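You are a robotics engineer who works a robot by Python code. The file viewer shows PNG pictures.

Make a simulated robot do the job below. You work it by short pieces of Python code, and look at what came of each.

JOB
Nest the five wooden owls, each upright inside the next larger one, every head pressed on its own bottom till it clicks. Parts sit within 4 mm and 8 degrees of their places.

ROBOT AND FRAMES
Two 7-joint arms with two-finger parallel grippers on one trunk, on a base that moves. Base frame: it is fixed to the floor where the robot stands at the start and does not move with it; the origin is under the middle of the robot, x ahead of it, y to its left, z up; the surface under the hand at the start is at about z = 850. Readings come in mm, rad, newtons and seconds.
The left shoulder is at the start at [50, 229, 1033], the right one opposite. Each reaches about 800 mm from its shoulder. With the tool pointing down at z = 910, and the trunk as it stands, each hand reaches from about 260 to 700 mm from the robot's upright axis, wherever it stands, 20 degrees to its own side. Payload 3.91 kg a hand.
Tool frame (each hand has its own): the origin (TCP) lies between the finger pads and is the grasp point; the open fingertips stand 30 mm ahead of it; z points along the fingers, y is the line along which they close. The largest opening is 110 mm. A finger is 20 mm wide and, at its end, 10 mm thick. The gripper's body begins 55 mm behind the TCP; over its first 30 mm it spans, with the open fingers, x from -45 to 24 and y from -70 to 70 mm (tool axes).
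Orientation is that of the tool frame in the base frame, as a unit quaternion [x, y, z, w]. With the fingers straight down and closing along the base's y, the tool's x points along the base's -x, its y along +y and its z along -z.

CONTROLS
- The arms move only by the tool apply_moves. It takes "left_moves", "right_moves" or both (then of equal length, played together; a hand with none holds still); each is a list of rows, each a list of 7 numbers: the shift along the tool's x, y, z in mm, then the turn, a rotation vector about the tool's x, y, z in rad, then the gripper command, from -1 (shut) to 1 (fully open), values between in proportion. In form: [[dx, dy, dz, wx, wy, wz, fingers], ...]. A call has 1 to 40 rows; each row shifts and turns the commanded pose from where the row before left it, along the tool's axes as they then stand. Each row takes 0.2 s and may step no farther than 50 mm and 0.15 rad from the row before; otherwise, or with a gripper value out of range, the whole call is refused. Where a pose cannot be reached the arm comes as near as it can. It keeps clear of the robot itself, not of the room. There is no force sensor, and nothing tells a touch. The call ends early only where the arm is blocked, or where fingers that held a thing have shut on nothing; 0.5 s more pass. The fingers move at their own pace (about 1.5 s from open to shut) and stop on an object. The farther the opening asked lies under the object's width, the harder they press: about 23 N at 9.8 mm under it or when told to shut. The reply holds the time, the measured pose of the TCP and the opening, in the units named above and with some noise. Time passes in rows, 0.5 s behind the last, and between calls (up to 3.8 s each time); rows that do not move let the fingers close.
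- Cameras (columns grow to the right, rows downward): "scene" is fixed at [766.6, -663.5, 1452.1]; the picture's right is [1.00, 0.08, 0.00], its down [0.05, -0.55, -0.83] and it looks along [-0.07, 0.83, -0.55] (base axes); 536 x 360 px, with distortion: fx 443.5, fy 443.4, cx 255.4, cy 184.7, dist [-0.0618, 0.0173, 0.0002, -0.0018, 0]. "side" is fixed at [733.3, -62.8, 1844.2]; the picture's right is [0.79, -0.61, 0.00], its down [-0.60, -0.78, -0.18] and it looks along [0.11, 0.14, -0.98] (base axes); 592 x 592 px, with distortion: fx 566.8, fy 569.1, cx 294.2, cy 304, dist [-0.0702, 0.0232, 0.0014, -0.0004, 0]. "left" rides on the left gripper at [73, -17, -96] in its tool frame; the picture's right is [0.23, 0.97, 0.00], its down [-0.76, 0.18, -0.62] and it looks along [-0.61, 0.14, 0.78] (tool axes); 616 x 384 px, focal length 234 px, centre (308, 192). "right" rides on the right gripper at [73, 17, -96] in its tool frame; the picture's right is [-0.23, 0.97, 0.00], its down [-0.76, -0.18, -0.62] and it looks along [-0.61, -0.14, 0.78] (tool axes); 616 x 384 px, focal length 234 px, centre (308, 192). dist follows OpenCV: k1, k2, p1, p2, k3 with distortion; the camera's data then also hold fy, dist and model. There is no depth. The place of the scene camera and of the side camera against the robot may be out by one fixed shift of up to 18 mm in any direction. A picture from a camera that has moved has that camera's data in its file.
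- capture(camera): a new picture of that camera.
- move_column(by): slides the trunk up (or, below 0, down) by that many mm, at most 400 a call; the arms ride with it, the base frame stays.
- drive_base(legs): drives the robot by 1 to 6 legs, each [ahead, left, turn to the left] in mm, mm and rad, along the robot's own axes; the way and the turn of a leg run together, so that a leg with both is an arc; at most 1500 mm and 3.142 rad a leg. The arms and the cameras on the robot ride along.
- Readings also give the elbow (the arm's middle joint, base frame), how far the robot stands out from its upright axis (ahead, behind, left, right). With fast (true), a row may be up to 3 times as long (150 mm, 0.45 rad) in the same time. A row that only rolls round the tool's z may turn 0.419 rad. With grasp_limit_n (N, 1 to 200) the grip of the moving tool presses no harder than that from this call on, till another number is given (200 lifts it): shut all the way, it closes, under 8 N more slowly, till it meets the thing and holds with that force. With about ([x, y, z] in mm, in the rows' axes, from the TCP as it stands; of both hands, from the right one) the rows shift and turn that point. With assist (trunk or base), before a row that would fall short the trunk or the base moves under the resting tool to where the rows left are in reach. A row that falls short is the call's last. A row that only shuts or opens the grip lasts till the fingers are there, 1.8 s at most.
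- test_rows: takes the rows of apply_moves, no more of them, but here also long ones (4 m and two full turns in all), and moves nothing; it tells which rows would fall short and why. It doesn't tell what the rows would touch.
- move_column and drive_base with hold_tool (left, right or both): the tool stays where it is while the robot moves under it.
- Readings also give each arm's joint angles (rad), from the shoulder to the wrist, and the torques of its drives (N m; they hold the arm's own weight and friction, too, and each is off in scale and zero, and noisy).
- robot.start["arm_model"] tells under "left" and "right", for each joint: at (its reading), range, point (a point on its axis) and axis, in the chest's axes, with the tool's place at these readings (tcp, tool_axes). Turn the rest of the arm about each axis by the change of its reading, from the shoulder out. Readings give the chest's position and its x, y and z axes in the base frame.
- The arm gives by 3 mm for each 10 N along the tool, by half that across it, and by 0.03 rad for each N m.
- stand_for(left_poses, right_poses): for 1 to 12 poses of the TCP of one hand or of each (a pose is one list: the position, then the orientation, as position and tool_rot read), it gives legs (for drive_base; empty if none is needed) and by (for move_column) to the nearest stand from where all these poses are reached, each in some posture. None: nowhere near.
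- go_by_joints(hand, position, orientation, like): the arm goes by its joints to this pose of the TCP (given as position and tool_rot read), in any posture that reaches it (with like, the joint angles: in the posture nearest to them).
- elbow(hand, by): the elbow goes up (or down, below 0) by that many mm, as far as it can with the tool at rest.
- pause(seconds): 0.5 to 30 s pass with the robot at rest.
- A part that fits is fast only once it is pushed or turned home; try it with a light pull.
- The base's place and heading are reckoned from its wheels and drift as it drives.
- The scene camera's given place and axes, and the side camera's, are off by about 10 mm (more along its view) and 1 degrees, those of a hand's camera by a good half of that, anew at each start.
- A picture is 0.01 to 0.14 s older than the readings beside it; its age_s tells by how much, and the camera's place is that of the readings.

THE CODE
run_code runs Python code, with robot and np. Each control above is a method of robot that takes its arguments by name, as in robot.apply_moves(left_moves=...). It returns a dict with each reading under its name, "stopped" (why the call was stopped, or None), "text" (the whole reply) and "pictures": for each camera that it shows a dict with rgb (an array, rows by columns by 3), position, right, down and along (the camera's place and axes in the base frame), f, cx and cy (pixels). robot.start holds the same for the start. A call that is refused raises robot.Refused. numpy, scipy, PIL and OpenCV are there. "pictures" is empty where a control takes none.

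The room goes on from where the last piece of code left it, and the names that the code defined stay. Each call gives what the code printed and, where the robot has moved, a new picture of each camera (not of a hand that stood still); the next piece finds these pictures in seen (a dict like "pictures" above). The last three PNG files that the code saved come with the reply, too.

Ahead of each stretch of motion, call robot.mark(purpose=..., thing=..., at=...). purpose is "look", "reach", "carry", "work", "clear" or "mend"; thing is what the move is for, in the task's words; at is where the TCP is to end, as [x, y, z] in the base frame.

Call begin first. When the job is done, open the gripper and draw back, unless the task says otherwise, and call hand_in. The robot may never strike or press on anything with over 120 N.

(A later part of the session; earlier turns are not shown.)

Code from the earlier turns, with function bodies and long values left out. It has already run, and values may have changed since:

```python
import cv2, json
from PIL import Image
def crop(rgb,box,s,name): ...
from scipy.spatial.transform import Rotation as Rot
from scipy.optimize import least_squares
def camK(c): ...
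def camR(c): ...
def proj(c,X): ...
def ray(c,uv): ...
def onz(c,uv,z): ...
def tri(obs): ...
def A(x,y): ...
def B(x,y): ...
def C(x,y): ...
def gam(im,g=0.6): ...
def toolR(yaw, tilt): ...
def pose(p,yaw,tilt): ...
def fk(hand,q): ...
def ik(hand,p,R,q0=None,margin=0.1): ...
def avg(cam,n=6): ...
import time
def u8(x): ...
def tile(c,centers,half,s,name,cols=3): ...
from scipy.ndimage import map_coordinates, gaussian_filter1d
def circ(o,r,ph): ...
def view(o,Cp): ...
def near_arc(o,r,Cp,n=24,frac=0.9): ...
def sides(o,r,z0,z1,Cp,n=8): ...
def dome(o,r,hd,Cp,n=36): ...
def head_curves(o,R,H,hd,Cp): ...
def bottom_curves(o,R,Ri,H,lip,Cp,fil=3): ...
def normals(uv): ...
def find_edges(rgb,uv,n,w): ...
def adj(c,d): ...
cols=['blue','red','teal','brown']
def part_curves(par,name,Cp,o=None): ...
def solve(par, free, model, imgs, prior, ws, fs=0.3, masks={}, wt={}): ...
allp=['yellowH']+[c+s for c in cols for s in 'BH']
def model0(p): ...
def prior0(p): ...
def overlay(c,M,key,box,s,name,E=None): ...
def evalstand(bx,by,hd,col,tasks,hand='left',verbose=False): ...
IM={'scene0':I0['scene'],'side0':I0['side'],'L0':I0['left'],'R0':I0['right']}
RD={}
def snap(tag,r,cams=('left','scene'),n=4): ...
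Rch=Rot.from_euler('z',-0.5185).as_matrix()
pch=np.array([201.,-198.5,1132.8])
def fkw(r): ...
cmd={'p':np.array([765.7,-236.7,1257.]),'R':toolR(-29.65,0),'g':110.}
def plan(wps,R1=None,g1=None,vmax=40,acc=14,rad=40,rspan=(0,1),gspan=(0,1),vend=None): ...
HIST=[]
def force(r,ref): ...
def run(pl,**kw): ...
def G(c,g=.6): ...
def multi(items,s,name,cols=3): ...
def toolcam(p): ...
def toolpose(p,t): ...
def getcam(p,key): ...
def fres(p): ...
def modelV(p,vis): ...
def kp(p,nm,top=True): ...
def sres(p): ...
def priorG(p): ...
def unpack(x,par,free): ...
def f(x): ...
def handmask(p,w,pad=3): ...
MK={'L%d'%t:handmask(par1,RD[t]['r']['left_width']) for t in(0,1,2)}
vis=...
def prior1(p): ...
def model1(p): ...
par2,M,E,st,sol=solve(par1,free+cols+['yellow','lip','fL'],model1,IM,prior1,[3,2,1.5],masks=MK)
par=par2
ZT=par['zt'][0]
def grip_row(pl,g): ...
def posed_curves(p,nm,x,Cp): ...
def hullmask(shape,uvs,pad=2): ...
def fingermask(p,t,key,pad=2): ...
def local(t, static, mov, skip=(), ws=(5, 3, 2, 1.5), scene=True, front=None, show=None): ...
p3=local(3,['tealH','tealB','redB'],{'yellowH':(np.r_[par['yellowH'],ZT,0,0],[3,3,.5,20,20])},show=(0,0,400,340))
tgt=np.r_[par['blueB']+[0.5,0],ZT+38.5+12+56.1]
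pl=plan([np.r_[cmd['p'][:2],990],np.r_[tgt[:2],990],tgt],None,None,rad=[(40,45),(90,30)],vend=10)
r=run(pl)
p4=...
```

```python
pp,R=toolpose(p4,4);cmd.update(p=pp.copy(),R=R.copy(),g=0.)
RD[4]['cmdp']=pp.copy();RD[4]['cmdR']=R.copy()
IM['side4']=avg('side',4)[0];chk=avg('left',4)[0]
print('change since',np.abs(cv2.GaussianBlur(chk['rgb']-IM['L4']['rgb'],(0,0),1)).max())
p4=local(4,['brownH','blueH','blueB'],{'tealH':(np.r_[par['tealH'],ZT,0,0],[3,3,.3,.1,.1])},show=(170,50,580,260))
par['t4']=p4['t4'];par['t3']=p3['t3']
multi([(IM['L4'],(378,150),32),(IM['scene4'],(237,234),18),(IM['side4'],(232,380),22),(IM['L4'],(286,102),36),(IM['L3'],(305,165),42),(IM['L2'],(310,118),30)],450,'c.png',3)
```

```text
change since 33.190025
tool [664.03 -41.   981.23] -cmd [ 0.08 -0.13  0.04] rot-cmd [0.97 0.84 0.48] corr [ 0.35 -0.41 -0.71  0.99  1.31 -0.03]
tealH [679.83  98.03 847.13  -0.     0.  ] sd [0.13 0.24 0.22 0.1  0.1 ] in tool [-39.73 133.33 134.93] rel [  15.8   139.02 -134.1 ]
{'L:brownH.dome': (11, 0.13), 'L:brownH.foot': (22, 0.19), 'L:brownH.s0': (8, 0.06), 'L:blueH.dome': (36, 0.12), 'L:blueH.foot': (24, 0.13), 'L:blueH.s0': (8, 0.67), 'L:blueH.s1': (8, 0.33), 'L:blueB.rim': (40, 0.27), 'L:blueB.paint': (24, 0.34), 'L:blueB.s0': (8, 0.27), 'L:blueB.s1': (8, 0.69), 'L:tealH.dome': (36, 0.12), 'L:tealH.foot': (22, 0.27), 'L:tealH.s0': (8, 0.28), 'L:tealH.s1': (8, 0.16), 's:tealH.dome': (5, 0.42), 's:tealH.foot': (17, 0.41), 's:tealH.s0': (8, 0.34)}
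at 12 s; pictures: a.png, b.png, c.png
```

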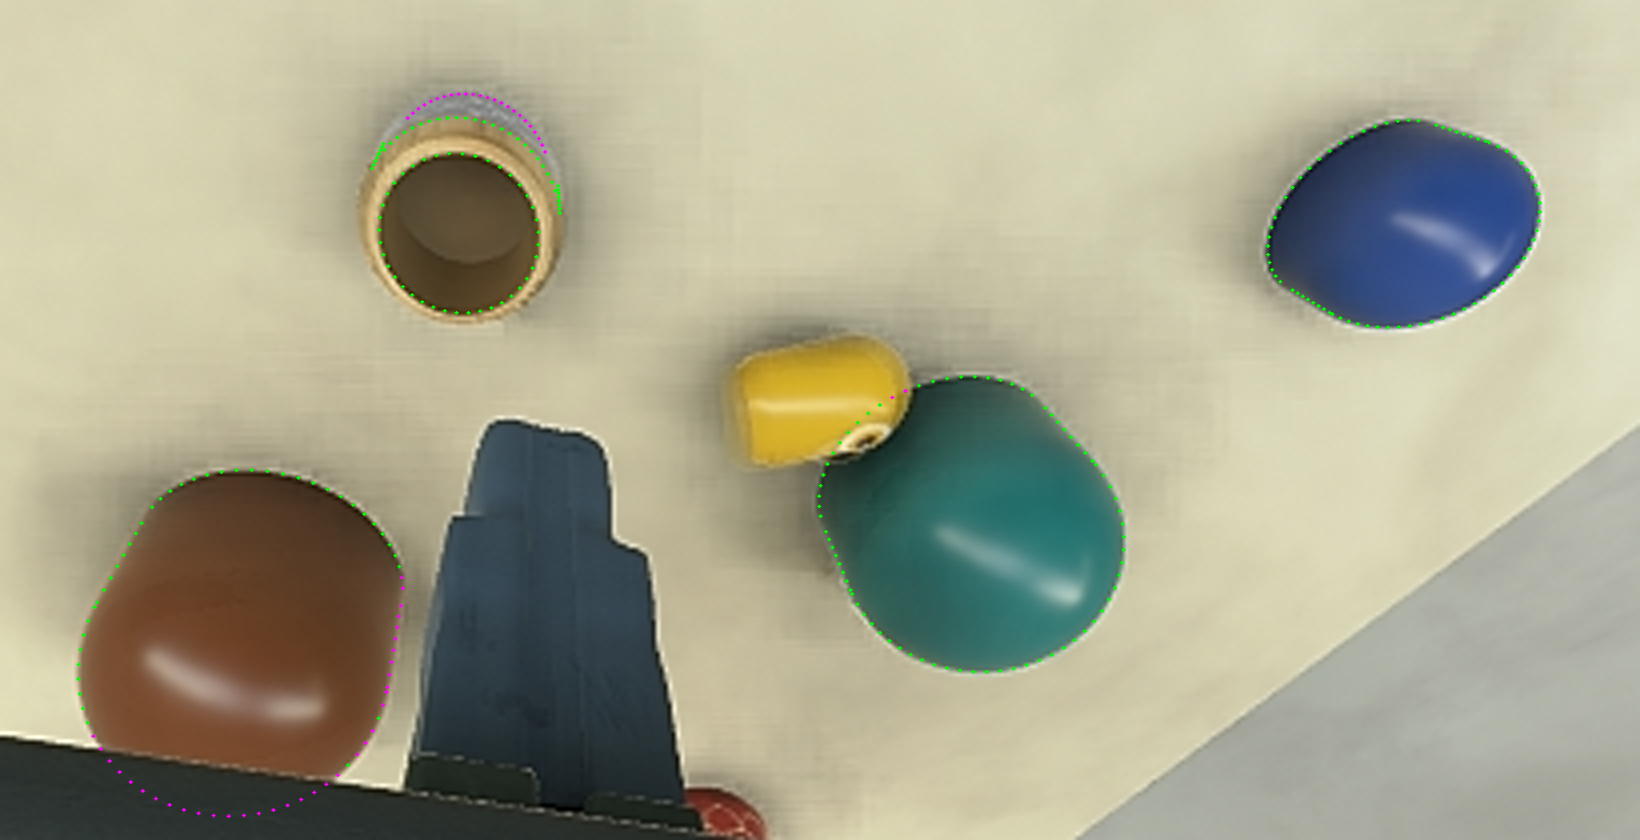

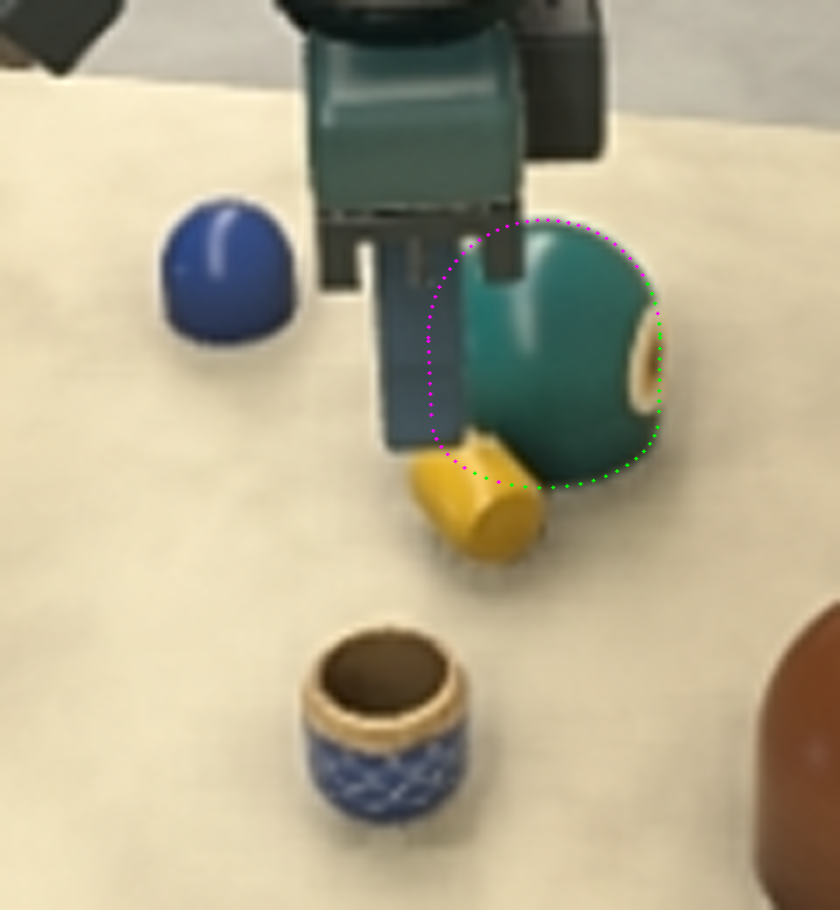

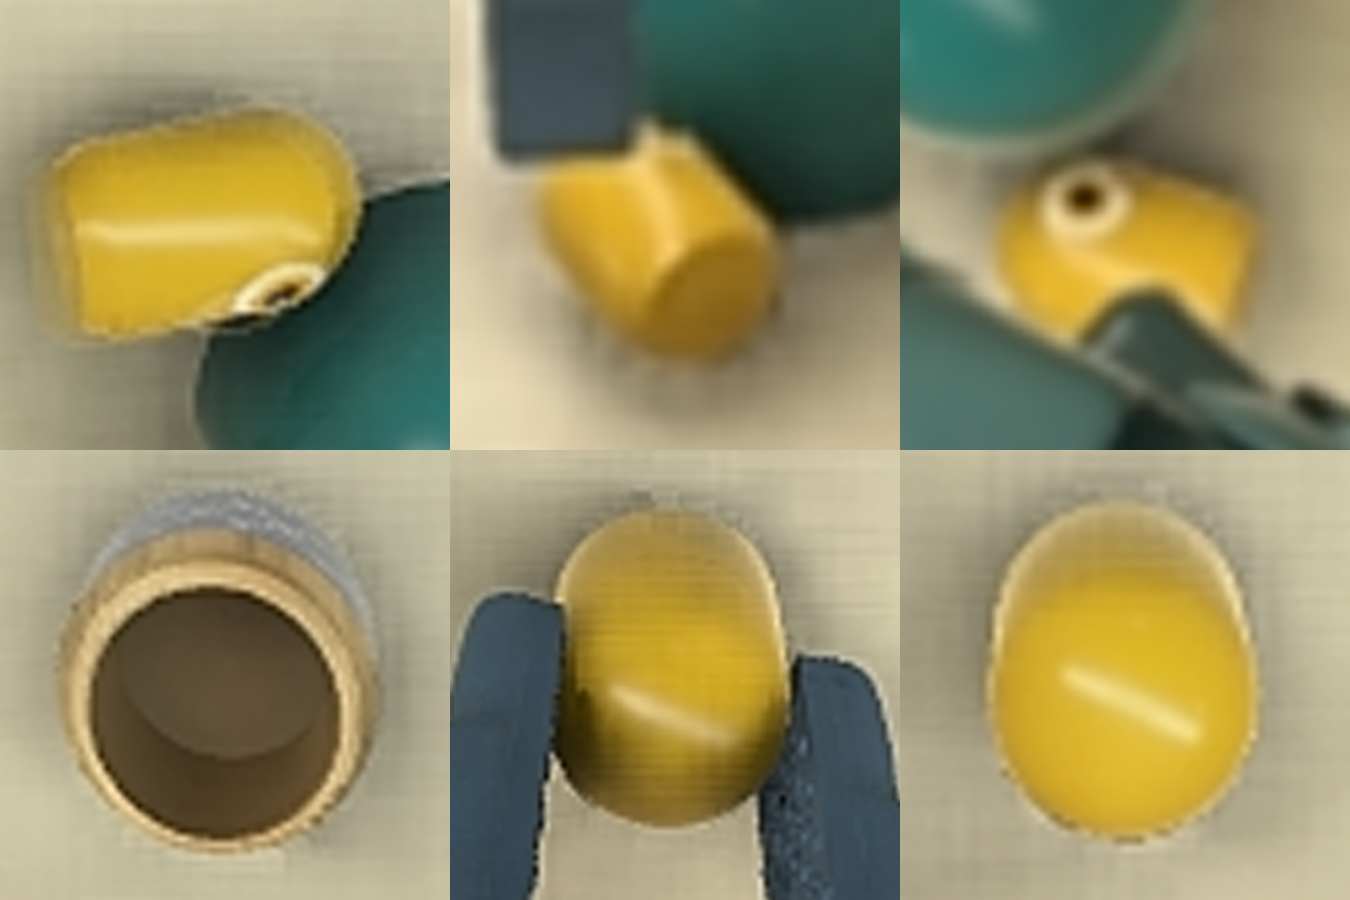

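```python
d=np.abs(cv2.GaussianBlur(chk['rgb']-IM['L4']['rgb'],(0,0),1)).max(2);print(np.unravel_index(d.argmax(),d.shape),chk['position'],IM['L4']['position'])
old=IM['L4'];IM['L4']=avg('left',6)[0];IM['scene4']=avg('scene',6)[0];IM['side4']=avg('side',6)[0]
print('change now',np.abs(cv2.GaussianBlur(chk['rgb']-IM['L4']['rgb'],(0,0),1)).max())
def lying_R(az):
    a=np.array([np.cos(az),np.sin(az),0]);return np.c_[[0,0,-1.],np.cross(a,[0,0,-1.]),a]
def modelY(p,keys=('L4','scene4','side4')):
    M={};x,y,az,dz=p['ly'];R=lying_R(az/57.3);o=np.array([x,y,ZT+14.1+dz])
    for key in keys:
        c=getcam(p,key)
        for cn,X in part_curves(p,'yellowH',R.T@(c['position']-o),np.zeros(3)).items():
            if cn!='foot': M[key,'y',cn]=proj(c,X@R.T+o)
        if key[:2]!='si': M[key,'y','ft']=proj(c,circ(np.zeros(3),p['ft'][0],np.linspace(1.8,4.5,14))@R.T+o)
    return M
c=getcam(par,'L4');a=onz(c,[(357,153),(385,148.5)],ZT+14);print(a)
p=dict(par);p['ly']=np.r_[a[0,:2],np.degrees(np.arctan2(*(a[1]-a[0])[1::-1])),0];p['ft']=np.array([12.])
py,M,E,st,sol=solve(p,['ly','ft','yellow'],modelY,IM,lambda q:np.r_[q['ly'][3]/.3,(q['yellow']-par['yellow'])/[.5,.1,.1,1.5,2]],[2.5,2,1.5])
print(py['ly'],py['ft'],py['yellow'])
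overlay(IM['L4'],M,'L4',(340,120,420,185),10,'a.png',E);overlay(IM['scene4'],M,'scene4',(215,215,260,255),14,'b.png',E)
def modelF(p):
    c=getcam(p,'L4');o=np.r_[p['blueB'],ZT];pc,D=view(o,c['position'])
    return {('L4','b','floor'):proj(c,circ(o+[0,0,p['fl'][0]],p['blue'][1],pc+np.pi+np.linspace(-1.2,1.2,20))),('L4','b','rim'):proj(c,circ(o+[0,0,p['blue'][2]],p['blue'][1],np.linspace(0,6.2,40)))}
p['fl']=np.array([7.]);I2={'L4':dict(rgb=IM['L4']['rgb']*3)}
pf,M,E,st,sol=solve(p,['fl','blueB','blue'],modelF,I2,lambda q:(q['blue']-par['blue'])/[.1,1,.1,.1,.1],[2,1.5]);print(pf['fl'],pf['blueB'],pf['blue'],st)
```

```text
(np.int64(161), np.int64(385)) [ 594.7  -70.9 1077.9] [ 594.7  -70.9 1077.9]
change now 3.4175472
[[676.13  27.37 860.89]
 [659.8   52.01 860.89]]
[676.52  25.4  125.18   0.68] [13.2] [15.04  0.   -0.   42.88 15.53]
[6.48] [654.27 -61.56] [21.37 16.9  38.61 37.53 21.09] {('L4', 'b', 'floor'): array([ 0.74, -0.05,  0.13, -0.07,  0.07, -0.03,  0.02,  0.03, -0.03, -0.1 ,  0.22,  0.13, -0.25, -0.04,  0.12, -0.08, -0.36,  0.9 , -0.2 ]), ('L4', 'b', 'rim'): array([ 0.18, -0.11,  0.06,  0.06, -0.14,  0.06, -0.11,  0.07, -0.  , -0.01,  0.19,  0.2 , -0.09, -0.07, -0.11, -0.04,  0.05,  0.05,  0.2 ,  0.07,
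       -0.11, -0.13,  0.16, -0.28,  0.05,  0.15,  0.05, -0.08, -0.09,  0.07,  0.03, -0.26, -0.16,  0.04,  0.14, -0.1 ,  0.09, -0.09, -0.09,  0.08])}
at 12 s; pictures: a.png, b.png
```

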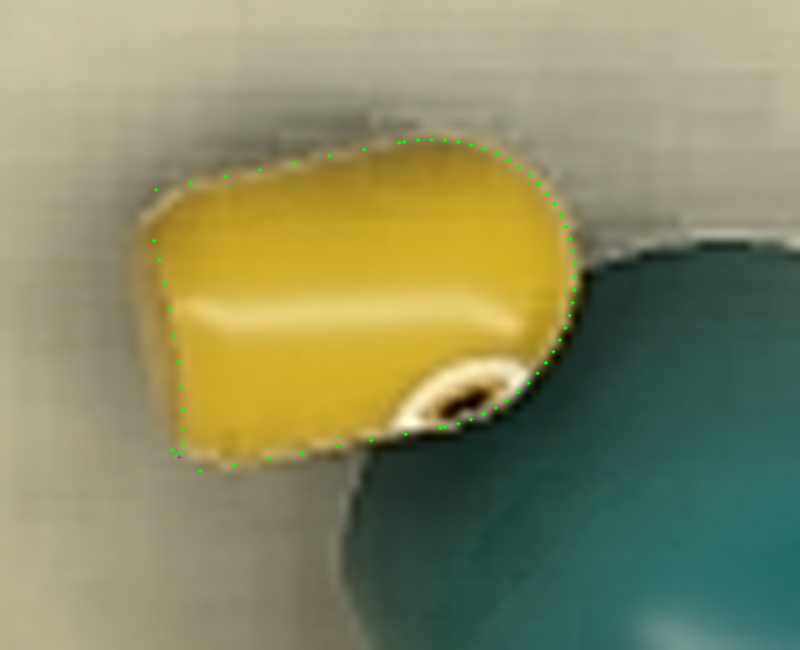

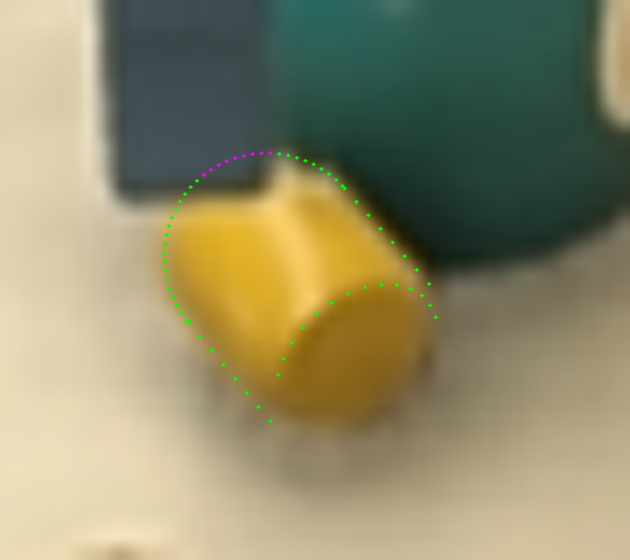

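```python
def boxpts(x0,x1,y0,y1,z0,z1,st=5):
    g=np.stack(np.meshgrid(*[np.linspace(a,b,max(2,int(abs(b-a)/st)+1)) for a,b in((x0,x1),(y0,y1),(z0,z1))],indexing='ij'),-1)
    m=np.ones(g.shape[:3],bool);m[1:-1,1:-1,1:-1]=False;return g[m]
sph=np.random.RandomState(0).randn(300,3);sph/=np.linalg.norm(sph,axis=1,keepdims=True)
BODY=np.vstack([boxpts(-45,24,-70,70,-85,-55),boxpts(-50,42,-62,62,-135,-85,8),boxpts(-45,45,-45,45,-230,-135,10)]);CAM=sph*30+[86,-19,-110]
def FING(w): return np.vstack([boxpts(-10,10,s*w/2,s*(w/2+t),z0,z1,3) for s in(1,-1) for t,z0,z1 in((10,9,30),(17,-55,9))])
WORLD={nm:(par[nm].copy(),par[nm[:-1]][0],par[nm[:-1]][3 if nm[-1]=='H' else 2],nm[-1]=='H') for nm in allp if nm!='yellowH'}
def dist(X,ob):
    c,R,H,dm=ob;r=np.linalg.norm(X[:,:2]-c,axis=1);z=X[:,2]-ZT
    return (np.hypot(r,np.maximum(z-(H-R),0))-R).min() if dm else np.hypot(np.maximum(r-R,0),np.maximum(z-H,0)).min()
def clear(ps,held=None,ign=(),w=None,lim=25):
    out={}
    for p,R,g in ps:
        for part,X in [('fing',FING(g if w is None else w)),('body',BODY),('cam',CAM)]+([('held',held)] if held is not None else []):
            Y=p+X@R.T
            for nm,d in [('table',Y[:,2].min()-ZT)]+[(nm,dist(Y,ob)) for nm,ob in WORLD.items() if nm not in ign]:
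                out[part+'-'+nm]=min(out.get(part+'-'+nm,999),round(float(d),1))
    return {k:v for k,v in out.items() if v<lim}
def ikw(p,R,q=None): 
    q,ep,er,pts=ik('left',Rch.T@(p-pch),Rch.T@R,HIST[-1][1]['left_joint angles'] if q is None else q,0.03);return q,round(ep,1),round(np.linalg.norm(pts[5]-pts[1])),(Rch@pts[3]+pch).round()
def av(az): return np.array([np.cos(np.radians(az)),np.sin(np.radians(az)),0])
foot=np.r_[py['ly'][:2],ZT]
for yaw in(-55,125):
    p=foot+12.5*av(125)+[0,0,33];print('pick',yaw,ikw(p,toolR(yaw,0)),clear([(p,toolR(yaw,0),38)]))
for F,yaw,tl in [((800,15),0,45),((800,10),-10,45),((740,-230),-20,45),((690,-200),-55,45),((880,10),-10,45),((700,-10),30,-45)]:
    R=toolR(yaw,tl);a=av(yaw+180 if tl>0 else yaw);p=np.r_[F,ZT+2.5]+29*a-R@[10*np.sign(tl),0,30]
    print('regrip',F,yaw,tl,ikw(p,R),clear([(p,R,42)]))
for yaw,tl in [(35,-45),(20,-45),(0,-45),(-50,-45),(-60,45),(60,45),(90,45)]:
    R=toolR(yaw,tl);p=np.r_[par['blueB'],ZT+39.5]-R@[10*np.sign(tl),0,30]
    print('insert',yaw,tl,ikw(p,R),clear([(p,R,40)]))
```

```text
pick -55 (array([ 0.99,  1.75, -1.28,  2.16, -1.65,  1.28, -2.97]), np.float64(0.1), 323, array([ 487.,  257., 1158.])) {'fing-table': 3.0, 'fing-tealH': 1.1}
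pick 125 (array([ 1.2 ,  1.75, -1.47,  2.16, -1.67,  1.32, -0.01]), np.float64(0.0), 323, array([ 484.,  259., 1147.])) {'fing-table': 3.0, 'fing-tealH': 1.1, 'body-tealH': 22.3}
regrip (800, 15) 0 45 (array([ 1.07,  1.7 , -1.59,  2.27, -2.76,  0.98, -1.53]), np.float64(0.0), 294, array([ 495.,  254., 1143.])) {'fing-table': 2.5, 'fing-brownH': 17.3, 'body-blueB': 22.6, 'body-tealH': -1.9, 'cam-table': 17.8, 'cam-blueB': 17.6}
regrip (800, 10) -10 45 (array([ 1.19,  1.78, -1.72,  2.25, -2.74,  0.77, -1.72]), np.float64(0.0), 301, array([ 474.,  263., 1146.])) {'fing-table': 2.5, 'fing-brownH': 18.9, 'body-blueB': 24.6, 'body-tealH': -4.3, 'cam-table': 17.8}
regrip (740, -230) -20 45 (array([ 1.3 ,  1.04, -1.75,  2.3 , -2.76,  1.36, -1.48]), np.float64(0.0), 286, array([ 630.,  117., 1083.])) {'fing-table': 2.5, 'cam-table': 17.8}
regrip (690, -200) -55 45 (array([ 0.98,  1.5 , -1.49,  2.39, -2.6 ,  0.64, -2.25]), np.float64(0.0), 262, array([ 541.,  225., 1111.])) {'fing-table': 2.5, 'body-blueB': 19.5, 'cam-table': 17.8}
regrip (880, 10) -10 45 (array([ 1.11,  1.62, -1.54,  1.96, -2.52,  0.7 , -1.92]), np.float64(0.0), 373, array([ 517.,  243., 1131.])) {'fing-table': 2.5, 'fing-brownH': 20.6, 'body-brownH': 1.6, 'cam-table': 17.8, 'cam-tealH': 14.2}
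regrip (700, -10) 30 -45 (array([ 1.26,  1.31, -1.57,  1.23, -0.92,  1.74, -2.22]), np.float64(0.0), 521, array([ 587.,  184., 1102.])) {'fing-table': 2.5, 'body-redB': 24.2, 'body-brownH': 15.7}
insert 35 -45 (array([ 1.27,  1.46, -1.51,  1.72, -0.87,  1.53, -1.86]), np.float64(0.0), 429, array([ 555.,  215., 1118.])) {'fing-blueB': 0.9, 'body-brownH': 6.1}
insert 20 -45 (array([ 1.35,  1.35, -1.58,  1.65, -0.92,  1.69, -2.  ]), np.float64(0.0), 444, array([ 581.,  191., 1114.])) {'fing-blueB': 0.9, 'body-brownH': 13.4}
insert 0 -45 (array([ 1.48,  1.21, -1.72,  1.6 , -0.99,  1.83, -2.21]), np.float64(0.0), 454, array([ 609.,  158., 1118.])) {'fing-blueB': 0.9, 'body-brownH': 20.2}
insert -50 -45 (array([ 1.7 ,  0.95, -2.02,  1.72, -1.24,  1.95, -2.74]), np.float64(0.0), 428, array([ 647.,   88., 1150.])) {'fing-blueB': 0.9, 'body-brownH': 6.9}
insert -60 45 (array([ 0.39,  2.09, -1.11,  2.42, -2.35,  0.  , -2.52]), np.float64(0.0), 254, array([ 458.,  239., 1263.])) {'fing-blueB': 0.9}
insert 60 45 (array([ 1.89,  0.86, -2.26,  2.29, -1.85,  1.87, -0.17]), np.float64(0.0), 289, array([ 650.,   67., 1188.])) {'fing-blueB': 0.9}
insert 90 45 (array([ 1.87,  0.83, -2.23,  2.02, -1.52,  1.88,  0.07]), np.float64(0.0), 360, array([ 653.,   57., 1186.])) {'fing-blueB': 0.9}
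at 12 s; pictures: none, as the robot has not moved
```

```python
def longrows(seq):
    p,R=cmd['p'],cmd['R'];rows=[]
    for pn,Rn in seq:
        rows.append([*map(float,R.T@(pn-p)),*map(float,Rot.from_matrix(R.T@Rn).as_rotvec()),0.]);p,R=np.array(pn,float),Rn
    return rows
Z=np.array([0,0,1.])
for y1 in(-55,-50):
  for F,y2,y3 in(((770,-215),-25,0),):
    p1=foot+10.5*av(125)+34*Z;R1=toolR(y1,0);a=av(y2+180);p2=np.r_[F,ZT+34]+10.5*a;R2=toolR(y2,0)
    R3=toolR(y2,45);p3_=np.r_[F,ZT+2.5]+29*a-R3@[10,0,30];R4=toolR(y3,-45);p4_=np.r_[par['blueB'],ZT+39.5]-R4@[-10,0,30]
    seq=[(p1+60*Z,R1),(p1,R1),(p1+70*Z,R1),(p2+70*Z,R2),(p2,R2),(p3_,R3),(p3_+60*Z,R3),((p3_+p4_)/2+70*Z,toolR((y2+y3)/2,0)),(p4_+40*Z,R4),(p4_,R4)]
    print(y1,F,robot.test_rows(left_moves=longrows(seq))['text']);print(clear([(p1,R1,37)]),clear([(p3_,R3,42)]))
```

```text
-55 (770, -215) left hand would fall short: row 1, 2, 3 (row 1: joint 7 at its end (1 is at the shoulder); short by 9.0 mm and 0.122 rad; another posture of the arm reaches the last pose; with assist the robot looks for a place from which the rows are in reach)
{'fing-table': 4.0, 'fing-tealH': 3.1} {'fing-table': 2.5, 'cam-table': 17.8}
-50 (770, -215) left hand would fall short: row 1, 2, 3 (row 1: joint 7 at its end (1 is at the shoulder); short by 5.0 mm and 0.052 rad; another posture of the arm reaches the last pose; with assist the robot looks for a place from which the rows are in reach)
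{'fing-table': 4.0, 'fing-tealH': 0.5} {'fing-table': 2.5, 'cam-table': 17.8}
at 12 s; pictures: scene, side
```

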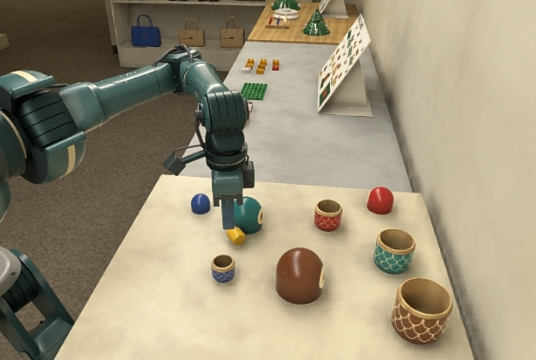

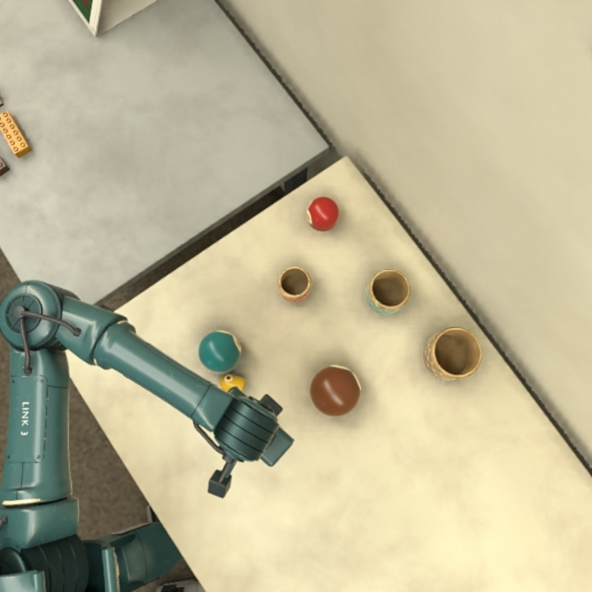

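```python
p1=foot+10.5*av(125)+34*Z;R1=toolR(125,0)
for F,y2,al,y3 in(((705,0),25,50,60),((705,0),25,50,80),((705,0),25,50,40),((705,0),22,48,100),((705,5),20,50,-40)):
    a=av(y2);p2=np.r_[F,ZT+34]+10.5*a;R2=toolR(y2,0)
    R3=toolR(y2,-al);p3_=np.r_[F,ZT+2.5]+29*a-R3@[-10,0,30];R4=toolR(y3,90-al);p4_=np.r_[par['blueB'],ZT+39.5]-R4@[10,0,30]
    seq=[(p1+60*Z,R1),(p1,R1),(p2+10*Z,R2),(p2,R2),(p3_,R3),(p3_+40*Z,R3),((p3_+p4_)/2+70*Z,toolR((y2+y3)/2,0)),(p4_+30*Z,R4),(p4_,R4),(p4_+60*Z,toolR(y3,20)),(np.r_[par['blueH'],ZT+110],toolR(30,0)),(np.r_[par['blueH'],ZT+35],toolR(30,0))]
    print(F,y2,al,y3,robot.test_rows(left_moves=longrows(seq))['text']);print(clear([(p3_,R3,42)]),clear([(p4_,R4,42)]),ikw(p4_,R4))
```

```text
(705, 0) 25 50 60 every row is in reach
{'fing-table': 2.5, 'body-redB': 5.8, 'body-brownH': 18.0} {'fing-blueB': 0.9} (array([ 1.85,  0.96, -2.17,  2.3 , -1.87,  1.87, -0.25]), np.float64(0.0), 285, array([ 641.,   95., 1175.]))
(705, 0) 25 50 80 every row is in reach
{'fing-table': 2.5, 'body-redB': 5.8, 'body-brownH': 18.0} {'fing-blueB': 0.9} (array([ 1.86,  0.91, -2.18,  2.14, -1.65,  1.86, -0.05]), np.float64(0.0), 329, array([ 646.,   82., 1181.]))
(705, 0) 25 50 40 every row is in reach
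{'fing-table': 2.5, 'body-redB': 5.8, 'body-brownH': 18.0} {'fing-blueB': 0.9} (array([ 1.75,  1.09, -2.09,  2.46, -2.16,  1.89, -0.54]), np.float64(0.0), 240, array([ 628.,  129., 1152.]))
(705, 0) 22 48 100 every row is in reach
{'fing-table': 2.5, 'body-redB': 7.8, 'body-brownH': 12.7} {'fing-blueB': 0.9} (array([ 1.84,  0.89, -2.17,  1.96, -1.45,  1.88,  0.13]), np.float64(0.0), 373, array([ 649.,   74., 1178.]))
(705, 5) 20 50 -40 left hand would fall short: row 8, 9, 10 (row 8: joint 4 at its end (1 is at the shoulder); short by 18.0 mm and 0.209 rad; another posture of the arm reaches the last pose; with assist the robot looks for a place from which the rows are in reach)
{'fing-table': 2.5, 'body-redB': 1.6, 'body-brownH': 13.7} {'fing-blueB': 0.9} (array([ 1.05,  1.95, -1.52,  2.48, -2.4 ,  0.61, -2.28]), np.float64(39.2), 235, array([ 431.,  274., 1182.]))
at 12 s; pictures: scene, side
```

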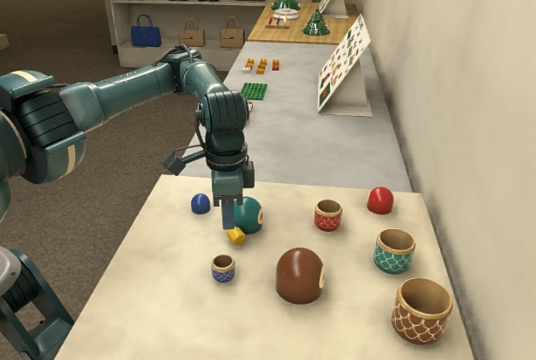

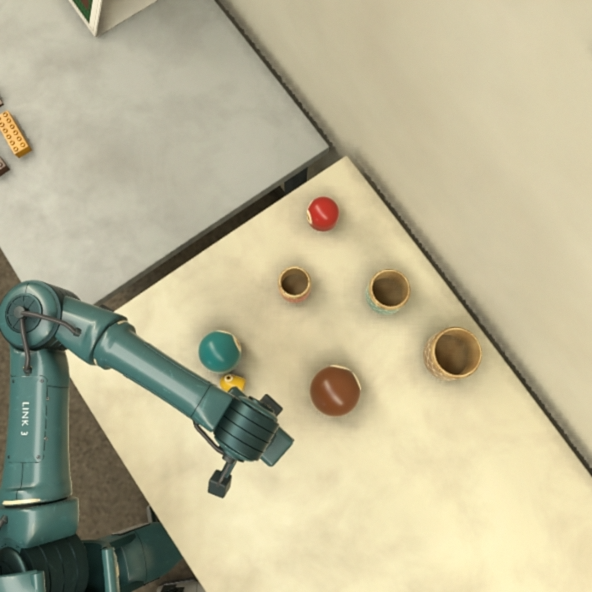

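```python
def run(pl,**kw):
    r=robot.apply_moves(left_moves=pl['rows'],**kw);cmd.update(pl['end'])
    Rm=Rot.from_quat(r['left_tool_rot']).as_matrix()
    if r['stopped']: print('!!!',r['text']);cmd.update(p=(np.array(r['left_position'])+fkw(r)[0])/2,R=Rm)
    print('rows',len(pl['rows']),'cmd',cmd['p'],'| read-cmd',np.array(r['left_position'])-cmd['p'],'fk-cmd',fkw(r)[0]-cmd['p'],'rot mrad',Rot.from_matrix(Rm@cmd['R'].T).as_rotvec()*1000,'w',r['left_width'])
    print('   q',r['left_joint angles'],'tau',r['left_joint torques'],'chest',r['chest position'])
    HIST.append((dict(cmd),{k:v for k,v in r.items() if k!='pictures'}));return r
robot.mark(purpose='mend',thing='fallen yellow owl',at=p1.tolist())
pl=plan([p1+85*Z,p1+36*Z],R1,38,rad=[(60,35)],rspan=(0,.8),gspan=(0,.5),vmax=20)
print(clear(pl['ps']))
r=run(pl);snap(5,r)
p5=local(5,['tealH','blueH'],{},scene=False,show=(150,40,470,280))
```

```text
{'fing-tealH': 6.3}
rows 21 cmd [670.49  34.   916.89] | read-cmd [-1.09  0.1  -0.59] fk-cmd [-0.96  0.37 -1.23] rot mrad [-0.85  2.7  -3.15] w 39.0
   q [2.058, 1.796, -2.087, 2.176, -1.677, 1.599, -0.038] tau [3.84, -3.92, 6.99, 0.66, -0.05, -0.18, -0.07] chest [202.1, -199.6, 1133.4]
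tool [670.15  34.84 914.8 ] -cmd [-0.35  0.84 -2.1 ] rot-cmd [-1.    2.97 -2.7 ] corr [ 1.01  0.7  -1.5  -0.25  0.06 -0.42]
{'L:tealH.dome': (19, 0.16), 'L:tealH.foot': (17, 0.26), 'L:tealH.s0': (8, 0.3), 'L:tealH.s1': (8, 0.23), 'L:blueH.foot': (8, 0.1)}
at 17 s; pictures: scene, left, side, a.png
```

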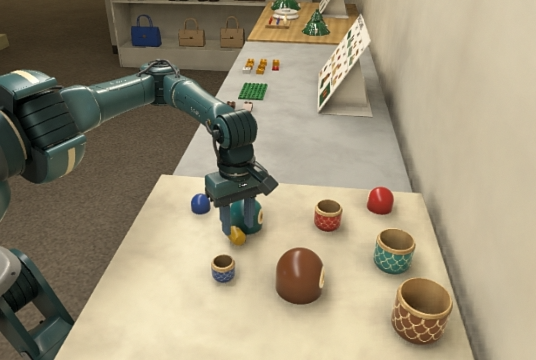

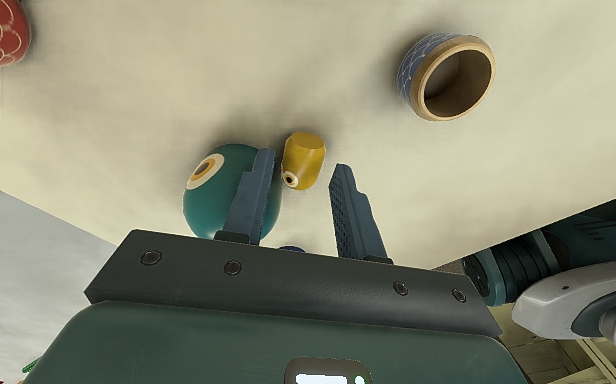

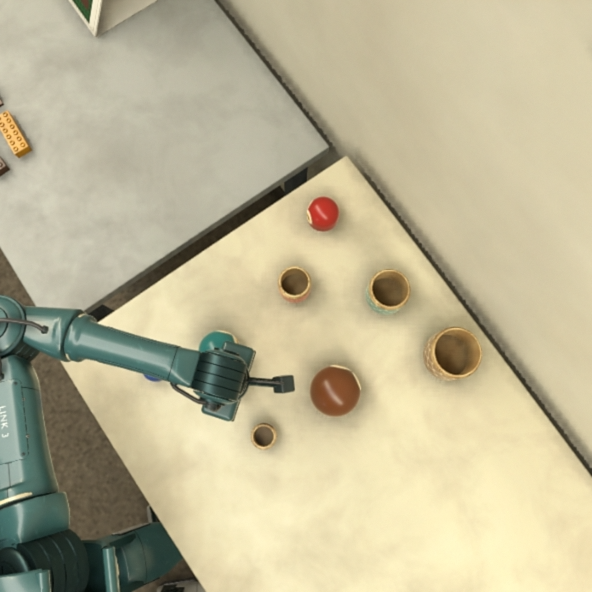

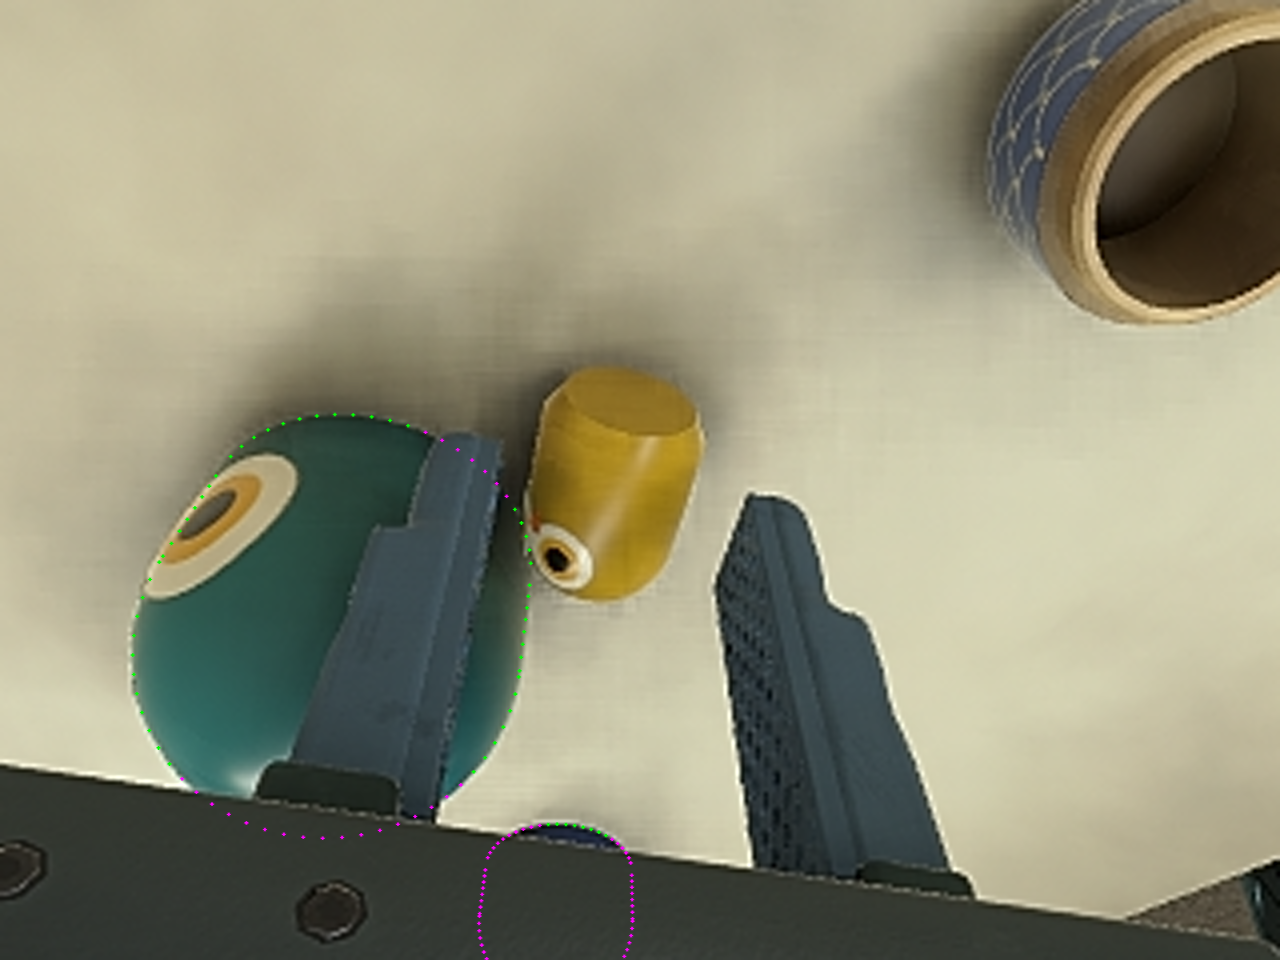

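```python
def camkeys(key):
    if key[:2]=='sc': return ['c_scene']
    if key[:2]=='si': return ['c_side']
    return ['mount','fL','t'+key[1:]]+(['drift'] if key=='L0' else [])
def block(p,c,key,nm):
    if nm=='ly':
        x,y,az,dz=p['ly'];R=lying_R(az/57.3);o=np.array([x,y,p['zt'][0]+p['yellow'][0]])
        cv={cn:X@R.T+o for cn,X in part_curves(p,'yellowH',R.T@(c['position']-o),np.zeros(3)).items() if cn!='foot'}
        for s_ in('s0','s1'): cv[s_]=cv[s_][2:]
        cv['ft']=circ(np.zeros(3),p['ft'][0],np.linspace(1.8,4.5,14) if key!='L5' else np.linspace(0,6.1,28))@R.T+o
    else:
        cv={cn:X for cn,X in part_curves(p,nm,c['position']).items() if cn!='base' and not(nm=='yellowH' and cn=='foot') and not(key[:2]=='si' and cn in('s0','s1','paint')) and not(nm[-1]=='B' and cn in('s0','s1'))}
    return {cn:proj(c,X) for cn,X in cv.items()}
def bundle(par,vis,free,prior,ws,fs=.3):
    p={k:np.array(v,float) for k,v in par.items()};idx={};i=0
    for k in free: idx[k]=i;i+=len(p[k])
    N=i
    def bump(k,j): q=dict(p);q[k]=p[k].copy();q[k][j]+=1e-2;return q
    for w in ws:
        Js=[];rs=[];Ws=[];M={};E={}
        for key,names in vis.items():
            c=getcam(p,key);cb=[(idx[k]+j,getcam(bump(k,j),key)) for k in camkeys(key) if k in idx for j in range(len(p[k]))]
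            for nm in names:
                b=block(p,c,key,nm);n=[];e=[];W=[]
                for cn,uv in b.items():
                    n_=normals(uv);e_,ok=find_edges(IM[key]['rgb'],uv,n_,w);sp=np.linalg.norm(np.gradient(uv,axis=0),axis=1)
                    if key in MK: ok&=map_coordinates(MK[key],[uv[:,1],uv[:,0]],order=0,mode='nearest')==0
                    M[key,nm,cn]=uv;E[key,nm,cn]=(e_,n_,ok,0);n.append(n_);e.append(e_);W.append(ok*np.clip(sp/3,0,1))
                n,e,W=np.vstack(n),np.vstack(e),np.concatenate(W);u0=np.vstack(list(b.values()));J=np.zeros((len(W),N))
                for col,c2 in cb: J[:,col]=((np.vstack(list(block(p,c2,key,nm).values()))-u0)*n).sum(1)*100
                for k in([nm,nm[:-1],'zt','lip'] if nm!='ly' else['ly','yellow','zt','ft']):
                    if k in idx:
                        for j in range(len(p[k])): J[:,idx[k]+j]=((np.vstack(list(block(bump(k,j),c,key,nm).values()))-u0)*n).sum(1)*100
                g=W>0;Js.append(J[g]);rs.append(((u0-e)*n).sum(1)[g]);Ws.append(W[g])
        J=np.vstack(Js);r=np.concatenate(rs);W=np.concatenate(Ws);r0=prior(p)
        Jp=np.array([(prior(bump(k,j))-r0)*100 for k in free for j in range(len(p[k]))]).T;dx=np.zeros(N)
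        for it in range(15):
            f_=fs*max(1,4-it*.4);ww=W/(f_**2+(r+J@dx)**2);H=J.T@(J*ww[:,None])+Jp.T@Jp+1e-4*np.eye(N);dx=-np.linalg.solve(H,J.T@(ww*r)+Jp.T@r0)
        for k in free: p[k]=p[k]+dx[idx[k]:idx[k]+len(p[k])]
    sd=np.sqrt(np.diag(np.linalg.inv(H)));print('median res',np.median(np.abs(r+J@dx)))
    for k in free: print(k,p[k],'+-',sd[idx[k]:idx[k]+len(p[k])])
    return p,M,E
par['t5']=p5['t5']*.5;par['ly']=py['ly'].copy();par['ft']=np.array([12.])
for t in(3,4,5): MK['L%d'%t]=handmask(par,RD[t]['r']['left_width'])
vis.update(L3=['tealB','redB'],L4=['brownH','blueH','blueB','tealH','ly'],L5=['tealH','blueB','blueH','ly'])
freeG=allp+['zt','c_scene','c_side','mount','fing','drift']+['t%d'%i for i in range(6)]+cols+['yellow','lip','fL','ly','ft']
t0=time.time();par3,M,E=bundle(par,vis,freeG,prior1,[4,3,2,2,1.5,1.5]);print(time.time()-t0);print(fres(par3),sres(par3))
overlay(IM['L5'],M,'L5',(170,20,510,260),4,'a.png',E)
multi([(G(IM['L5'],.8),(446,77),56)],1000,'b.png',1)
```

```text
median res 0.1430543348050877
yellowH [768.59 147.58] +- [0.39 0.37]
blueB [653.49 -61.64] +- [0.31 0.3 ]
blueH [571.87 146.17] +- [0.4  0.46]
redB [854.83 111.26] +- [0.43 0.38]
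redH [978.86 184.8 ] +- [0.62 0.65]
tealB [974.13  -1.52] +- [0.51 0.5 ]
tealH [679.59  98.24] +- [0.31 0.33]
brownB [ 990.15 -153.21] +- [0.58 0.57]
brownH [794.38 -77.33] +- [0.35 0.33]
zt [847.92] +- [0.66]
c_scene [-3.71  8.12 -7.15  4.77  0.51 -3.3 ] +- [1.04 1.11 0.99 0.86 0.89 1.54]
c_side [-8.04  3.52  9.81  1.81  2.7  -4.3 ] +- [2.62 2.65 1.41 2.71 2.69 1.64]
mount [  9.73  -1.09  -6.03 -12.26  12.12  -6.49] +- [0.33 0.27 0.62 0.96 1.33 1.6 ]
fing [ 9.5   0.79 30.02] +- [0.13 0.15 0.4 ]
drift [ 1.83  2.86 -3.35] +- [0.93 1.35 1.74]
t0 [ 0.01  0.02  0.27 -1.92 -0.3  -0.18] +- [0.5  0.5  0.42 1.1  1.12 1.46]
t1 [ 0.36  0.31 -0.12  0.33  0.05 -0.32] +- [0.42 0.42 0.41 1.02 1.08 0.89]
t2 [-0.37 -0.2   0.67  1.16  0.06  0.95] +- [0.34 0.32 0.3  1.03 1.1  0.85]
t3 [-0.21 -0.17 -0.11  0.75  0.43 -0.69] +- [0.4  0.35 0.36 1.28 1.2  1.06]
t4 [-0.25 -0.28 -0.2   0.48  0.27  0.08] +- [0.34 0.29 0.29 1.15 1.12 0.85]
t5 [ 0.48  0.31 -0.52 -0.31 -0.1  -0.93] +- [0.37 0.3  0.3  1.19 1.3  1.03]
blue [21.83 16.89 38.21 37.15 22.28] +- [0.05 0.04 0.18 0.24 0.57]
red [28.62 23.6  49.02 50.42 29.21] +- [0.11 0.07 0.23 0.46 1.07]
teal [35.46 30.57 61.26 65.35 35.15] +- [0.07 0.08 0.26 0.25 0.55]
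brown [42.16 37.5  73.78 80.35 42.16] +- [0.09 0.09 0.34 0.34 0.72]
yellow [15.03  0.   -0.   42.59 16.3 ] +- [0.05 1.   1.   0.18 0.56]
lip [7.43] +- [0.08]
fL [ 1.1   0.51 -1.01] +- [1.55 0.22 0.32]
ly [675.4   25.23 125.13   0.68] +- [  0.29   0.3    0.28 100.  ]
ft [12.51] +- [0.1]
2.471867322921753
[ 0.12  0.29  0.03  0.77  0.18 -0.38  0.03 -0.23  0.41  0.26 -0.27  0.01 -0.28 -0.36] [-0.27  0.18  0.15 -0.18  0.11 -0.04 -0.03  0.12]
at 17 s; pictures: a.png, b.png
```

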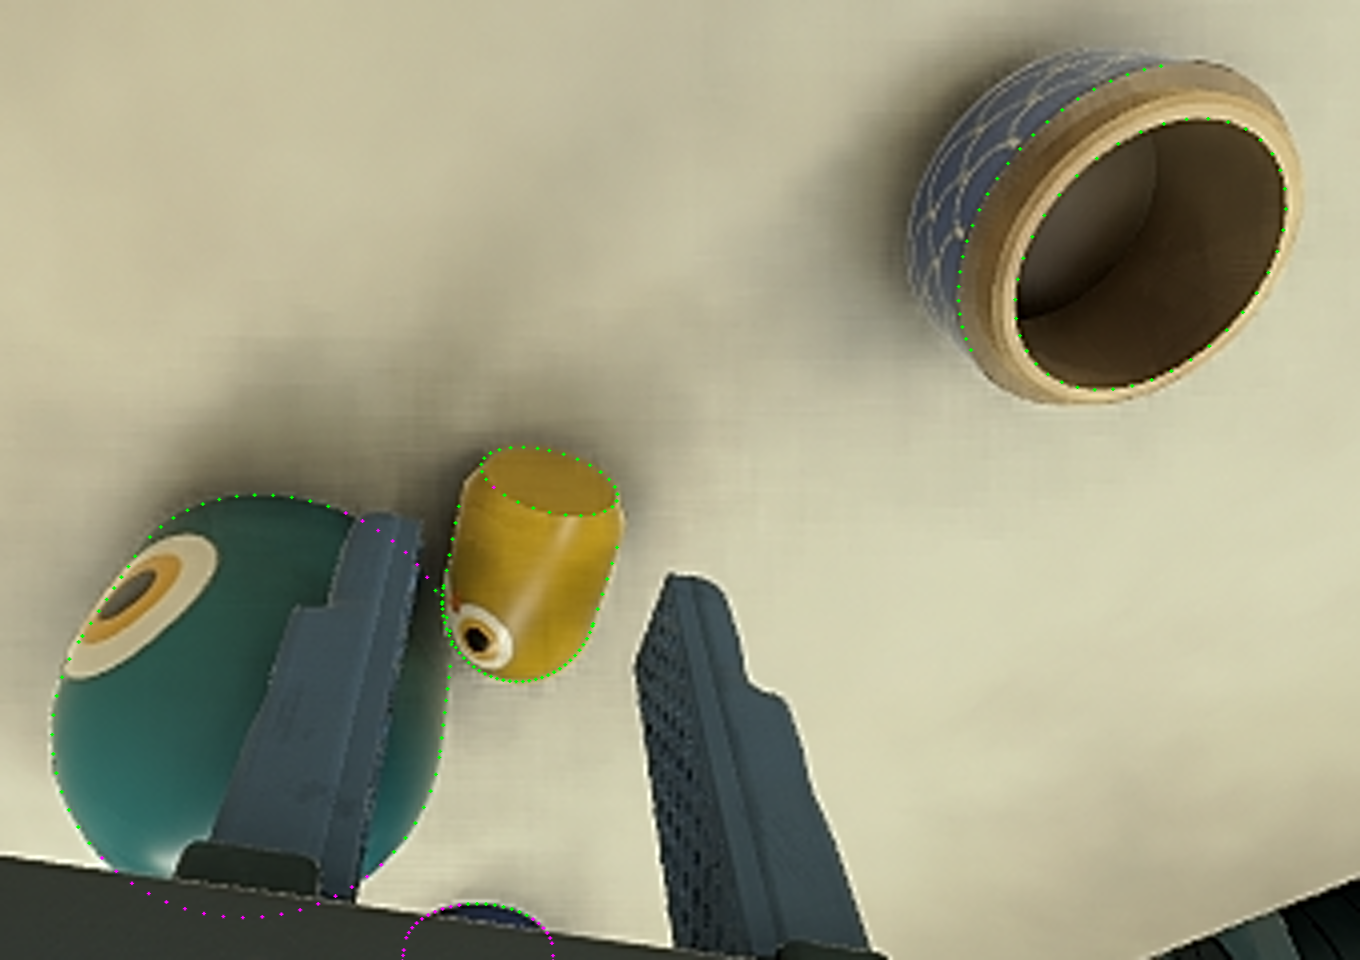

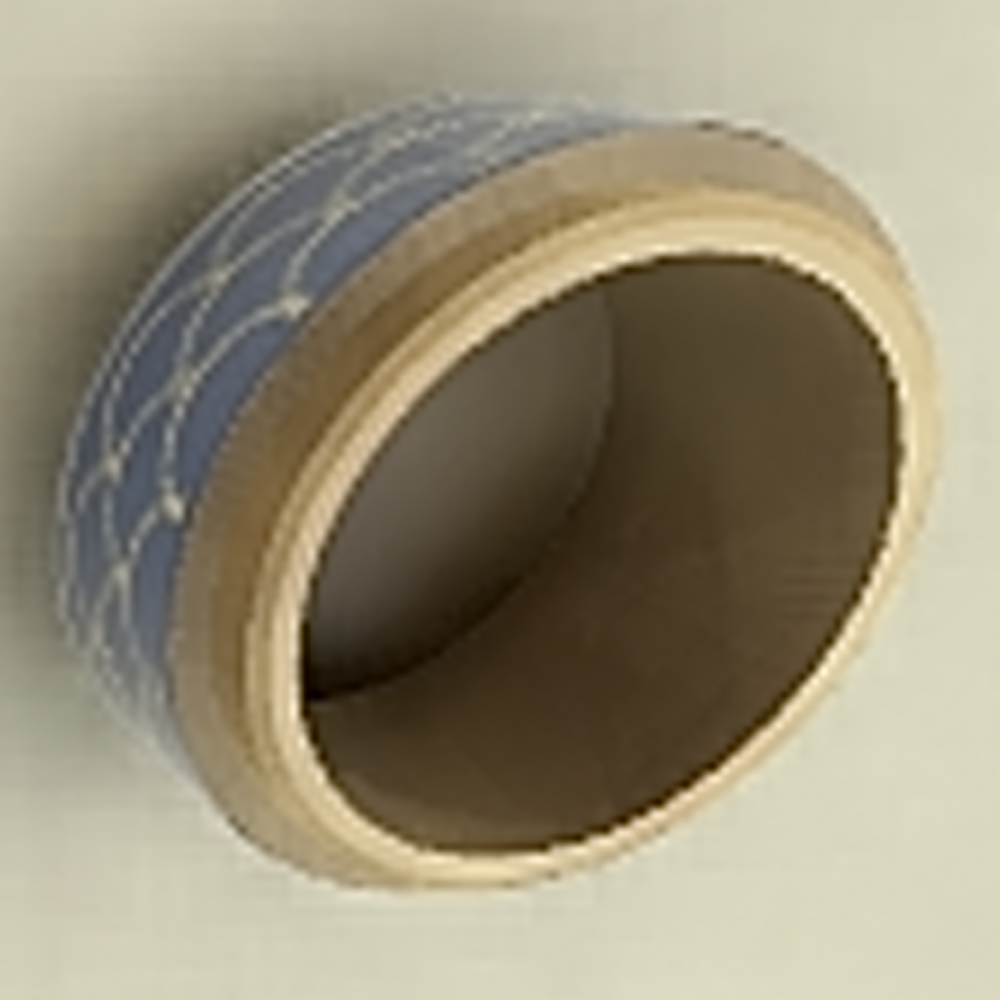

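```python
par=par3;ZT=par['zt'][0]
def setworld(skip=()):
    global WORLD
    WORLD={nm:(par[nm].copy(),par[nm[:-1]][0],par[nm[:-1]][3 if nm[-1]=='H' else 2],nm[-1]=='H') for nm in allp if nm!='yellowH' and nm not in skip}
setworld()
c=getcam(par,'L5');o=np.r_[par['blueB'],ZT];pc,D=view(o,c['position'])
s=10;x0,y0=390,21
im=cv2.resize(u8(G(IM['L5'],.9)['rgb'][y0:y0+112,x0:x0+112]),None,fx=s,fy=s,interpolation=cv2.INTER_CUBIC)
for (rr,z,col) in[(21.8,35.3,(255,0,0)),(18.7,38.2,(0,0,255)),(19.9,35.3,(0,160,0))]:
    for q in (proj(c,circ(o+z*Z,rr,np.linspace(0,6.28,48)))-[x0,y0]+.5)*s: cv2.circle(im,(int(q[0]),int(q[1])),2,col,-1)
Image.fromarray(im).save('a.png')
pp,R=toolpose(par,5);off=pp-cmd['p'];print('offset',off)
foot=np.r_[par['ly'][:2],ZT];p1=foot+11.5*av(125)+34*Z;print(p1,pp,clear([(p1,R1,39)]))
for F,y2,al in(((690,0),27,47),((695,-2),27,47),((692,2),30,47),((692,2),25,47)):
    a=av(y2);R3=toolR(y2,-al);p3_=np.r_[F,ZT+2.5]+29*a-R3@[-10,0,30];print(F,y2,al,clear([(p3_,R3,42),(np.r_[F,ZT+34]+11.5*a,toolR(y2,0),42)]))
```

```text
offset [-0.88  0.45 -1.11]
[668.81  34.65 881.92] [669.61  34.45 915.78] {'fing-table': 4.0, 'fing-tealH': 1.5, 'body-tealH': 23.7}
(690, 0) 27 47 {'fing-table': 2.5, 'fing-tealH': 18.8, 'body-redB': 21.5, 'body-brownH': 18.7}
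(695, -2) 27 47 {'fing-table': 2.5, 'fing-tealH': 22.9, 'body-redB': 18.9, 'body-brownH': 17.5}
(692, 2) 30 47 {'fing-table': 2.5, 'fing-tealH': 16.1, 'body-redB': 20.1}
(692, 2) 25 47 {'fing-table': 2.5, 'fing-tealH': 19.0, 'body-redB': 18.8, 'body-brownH': 17.2}
at 17 s; pictures: a.png
```

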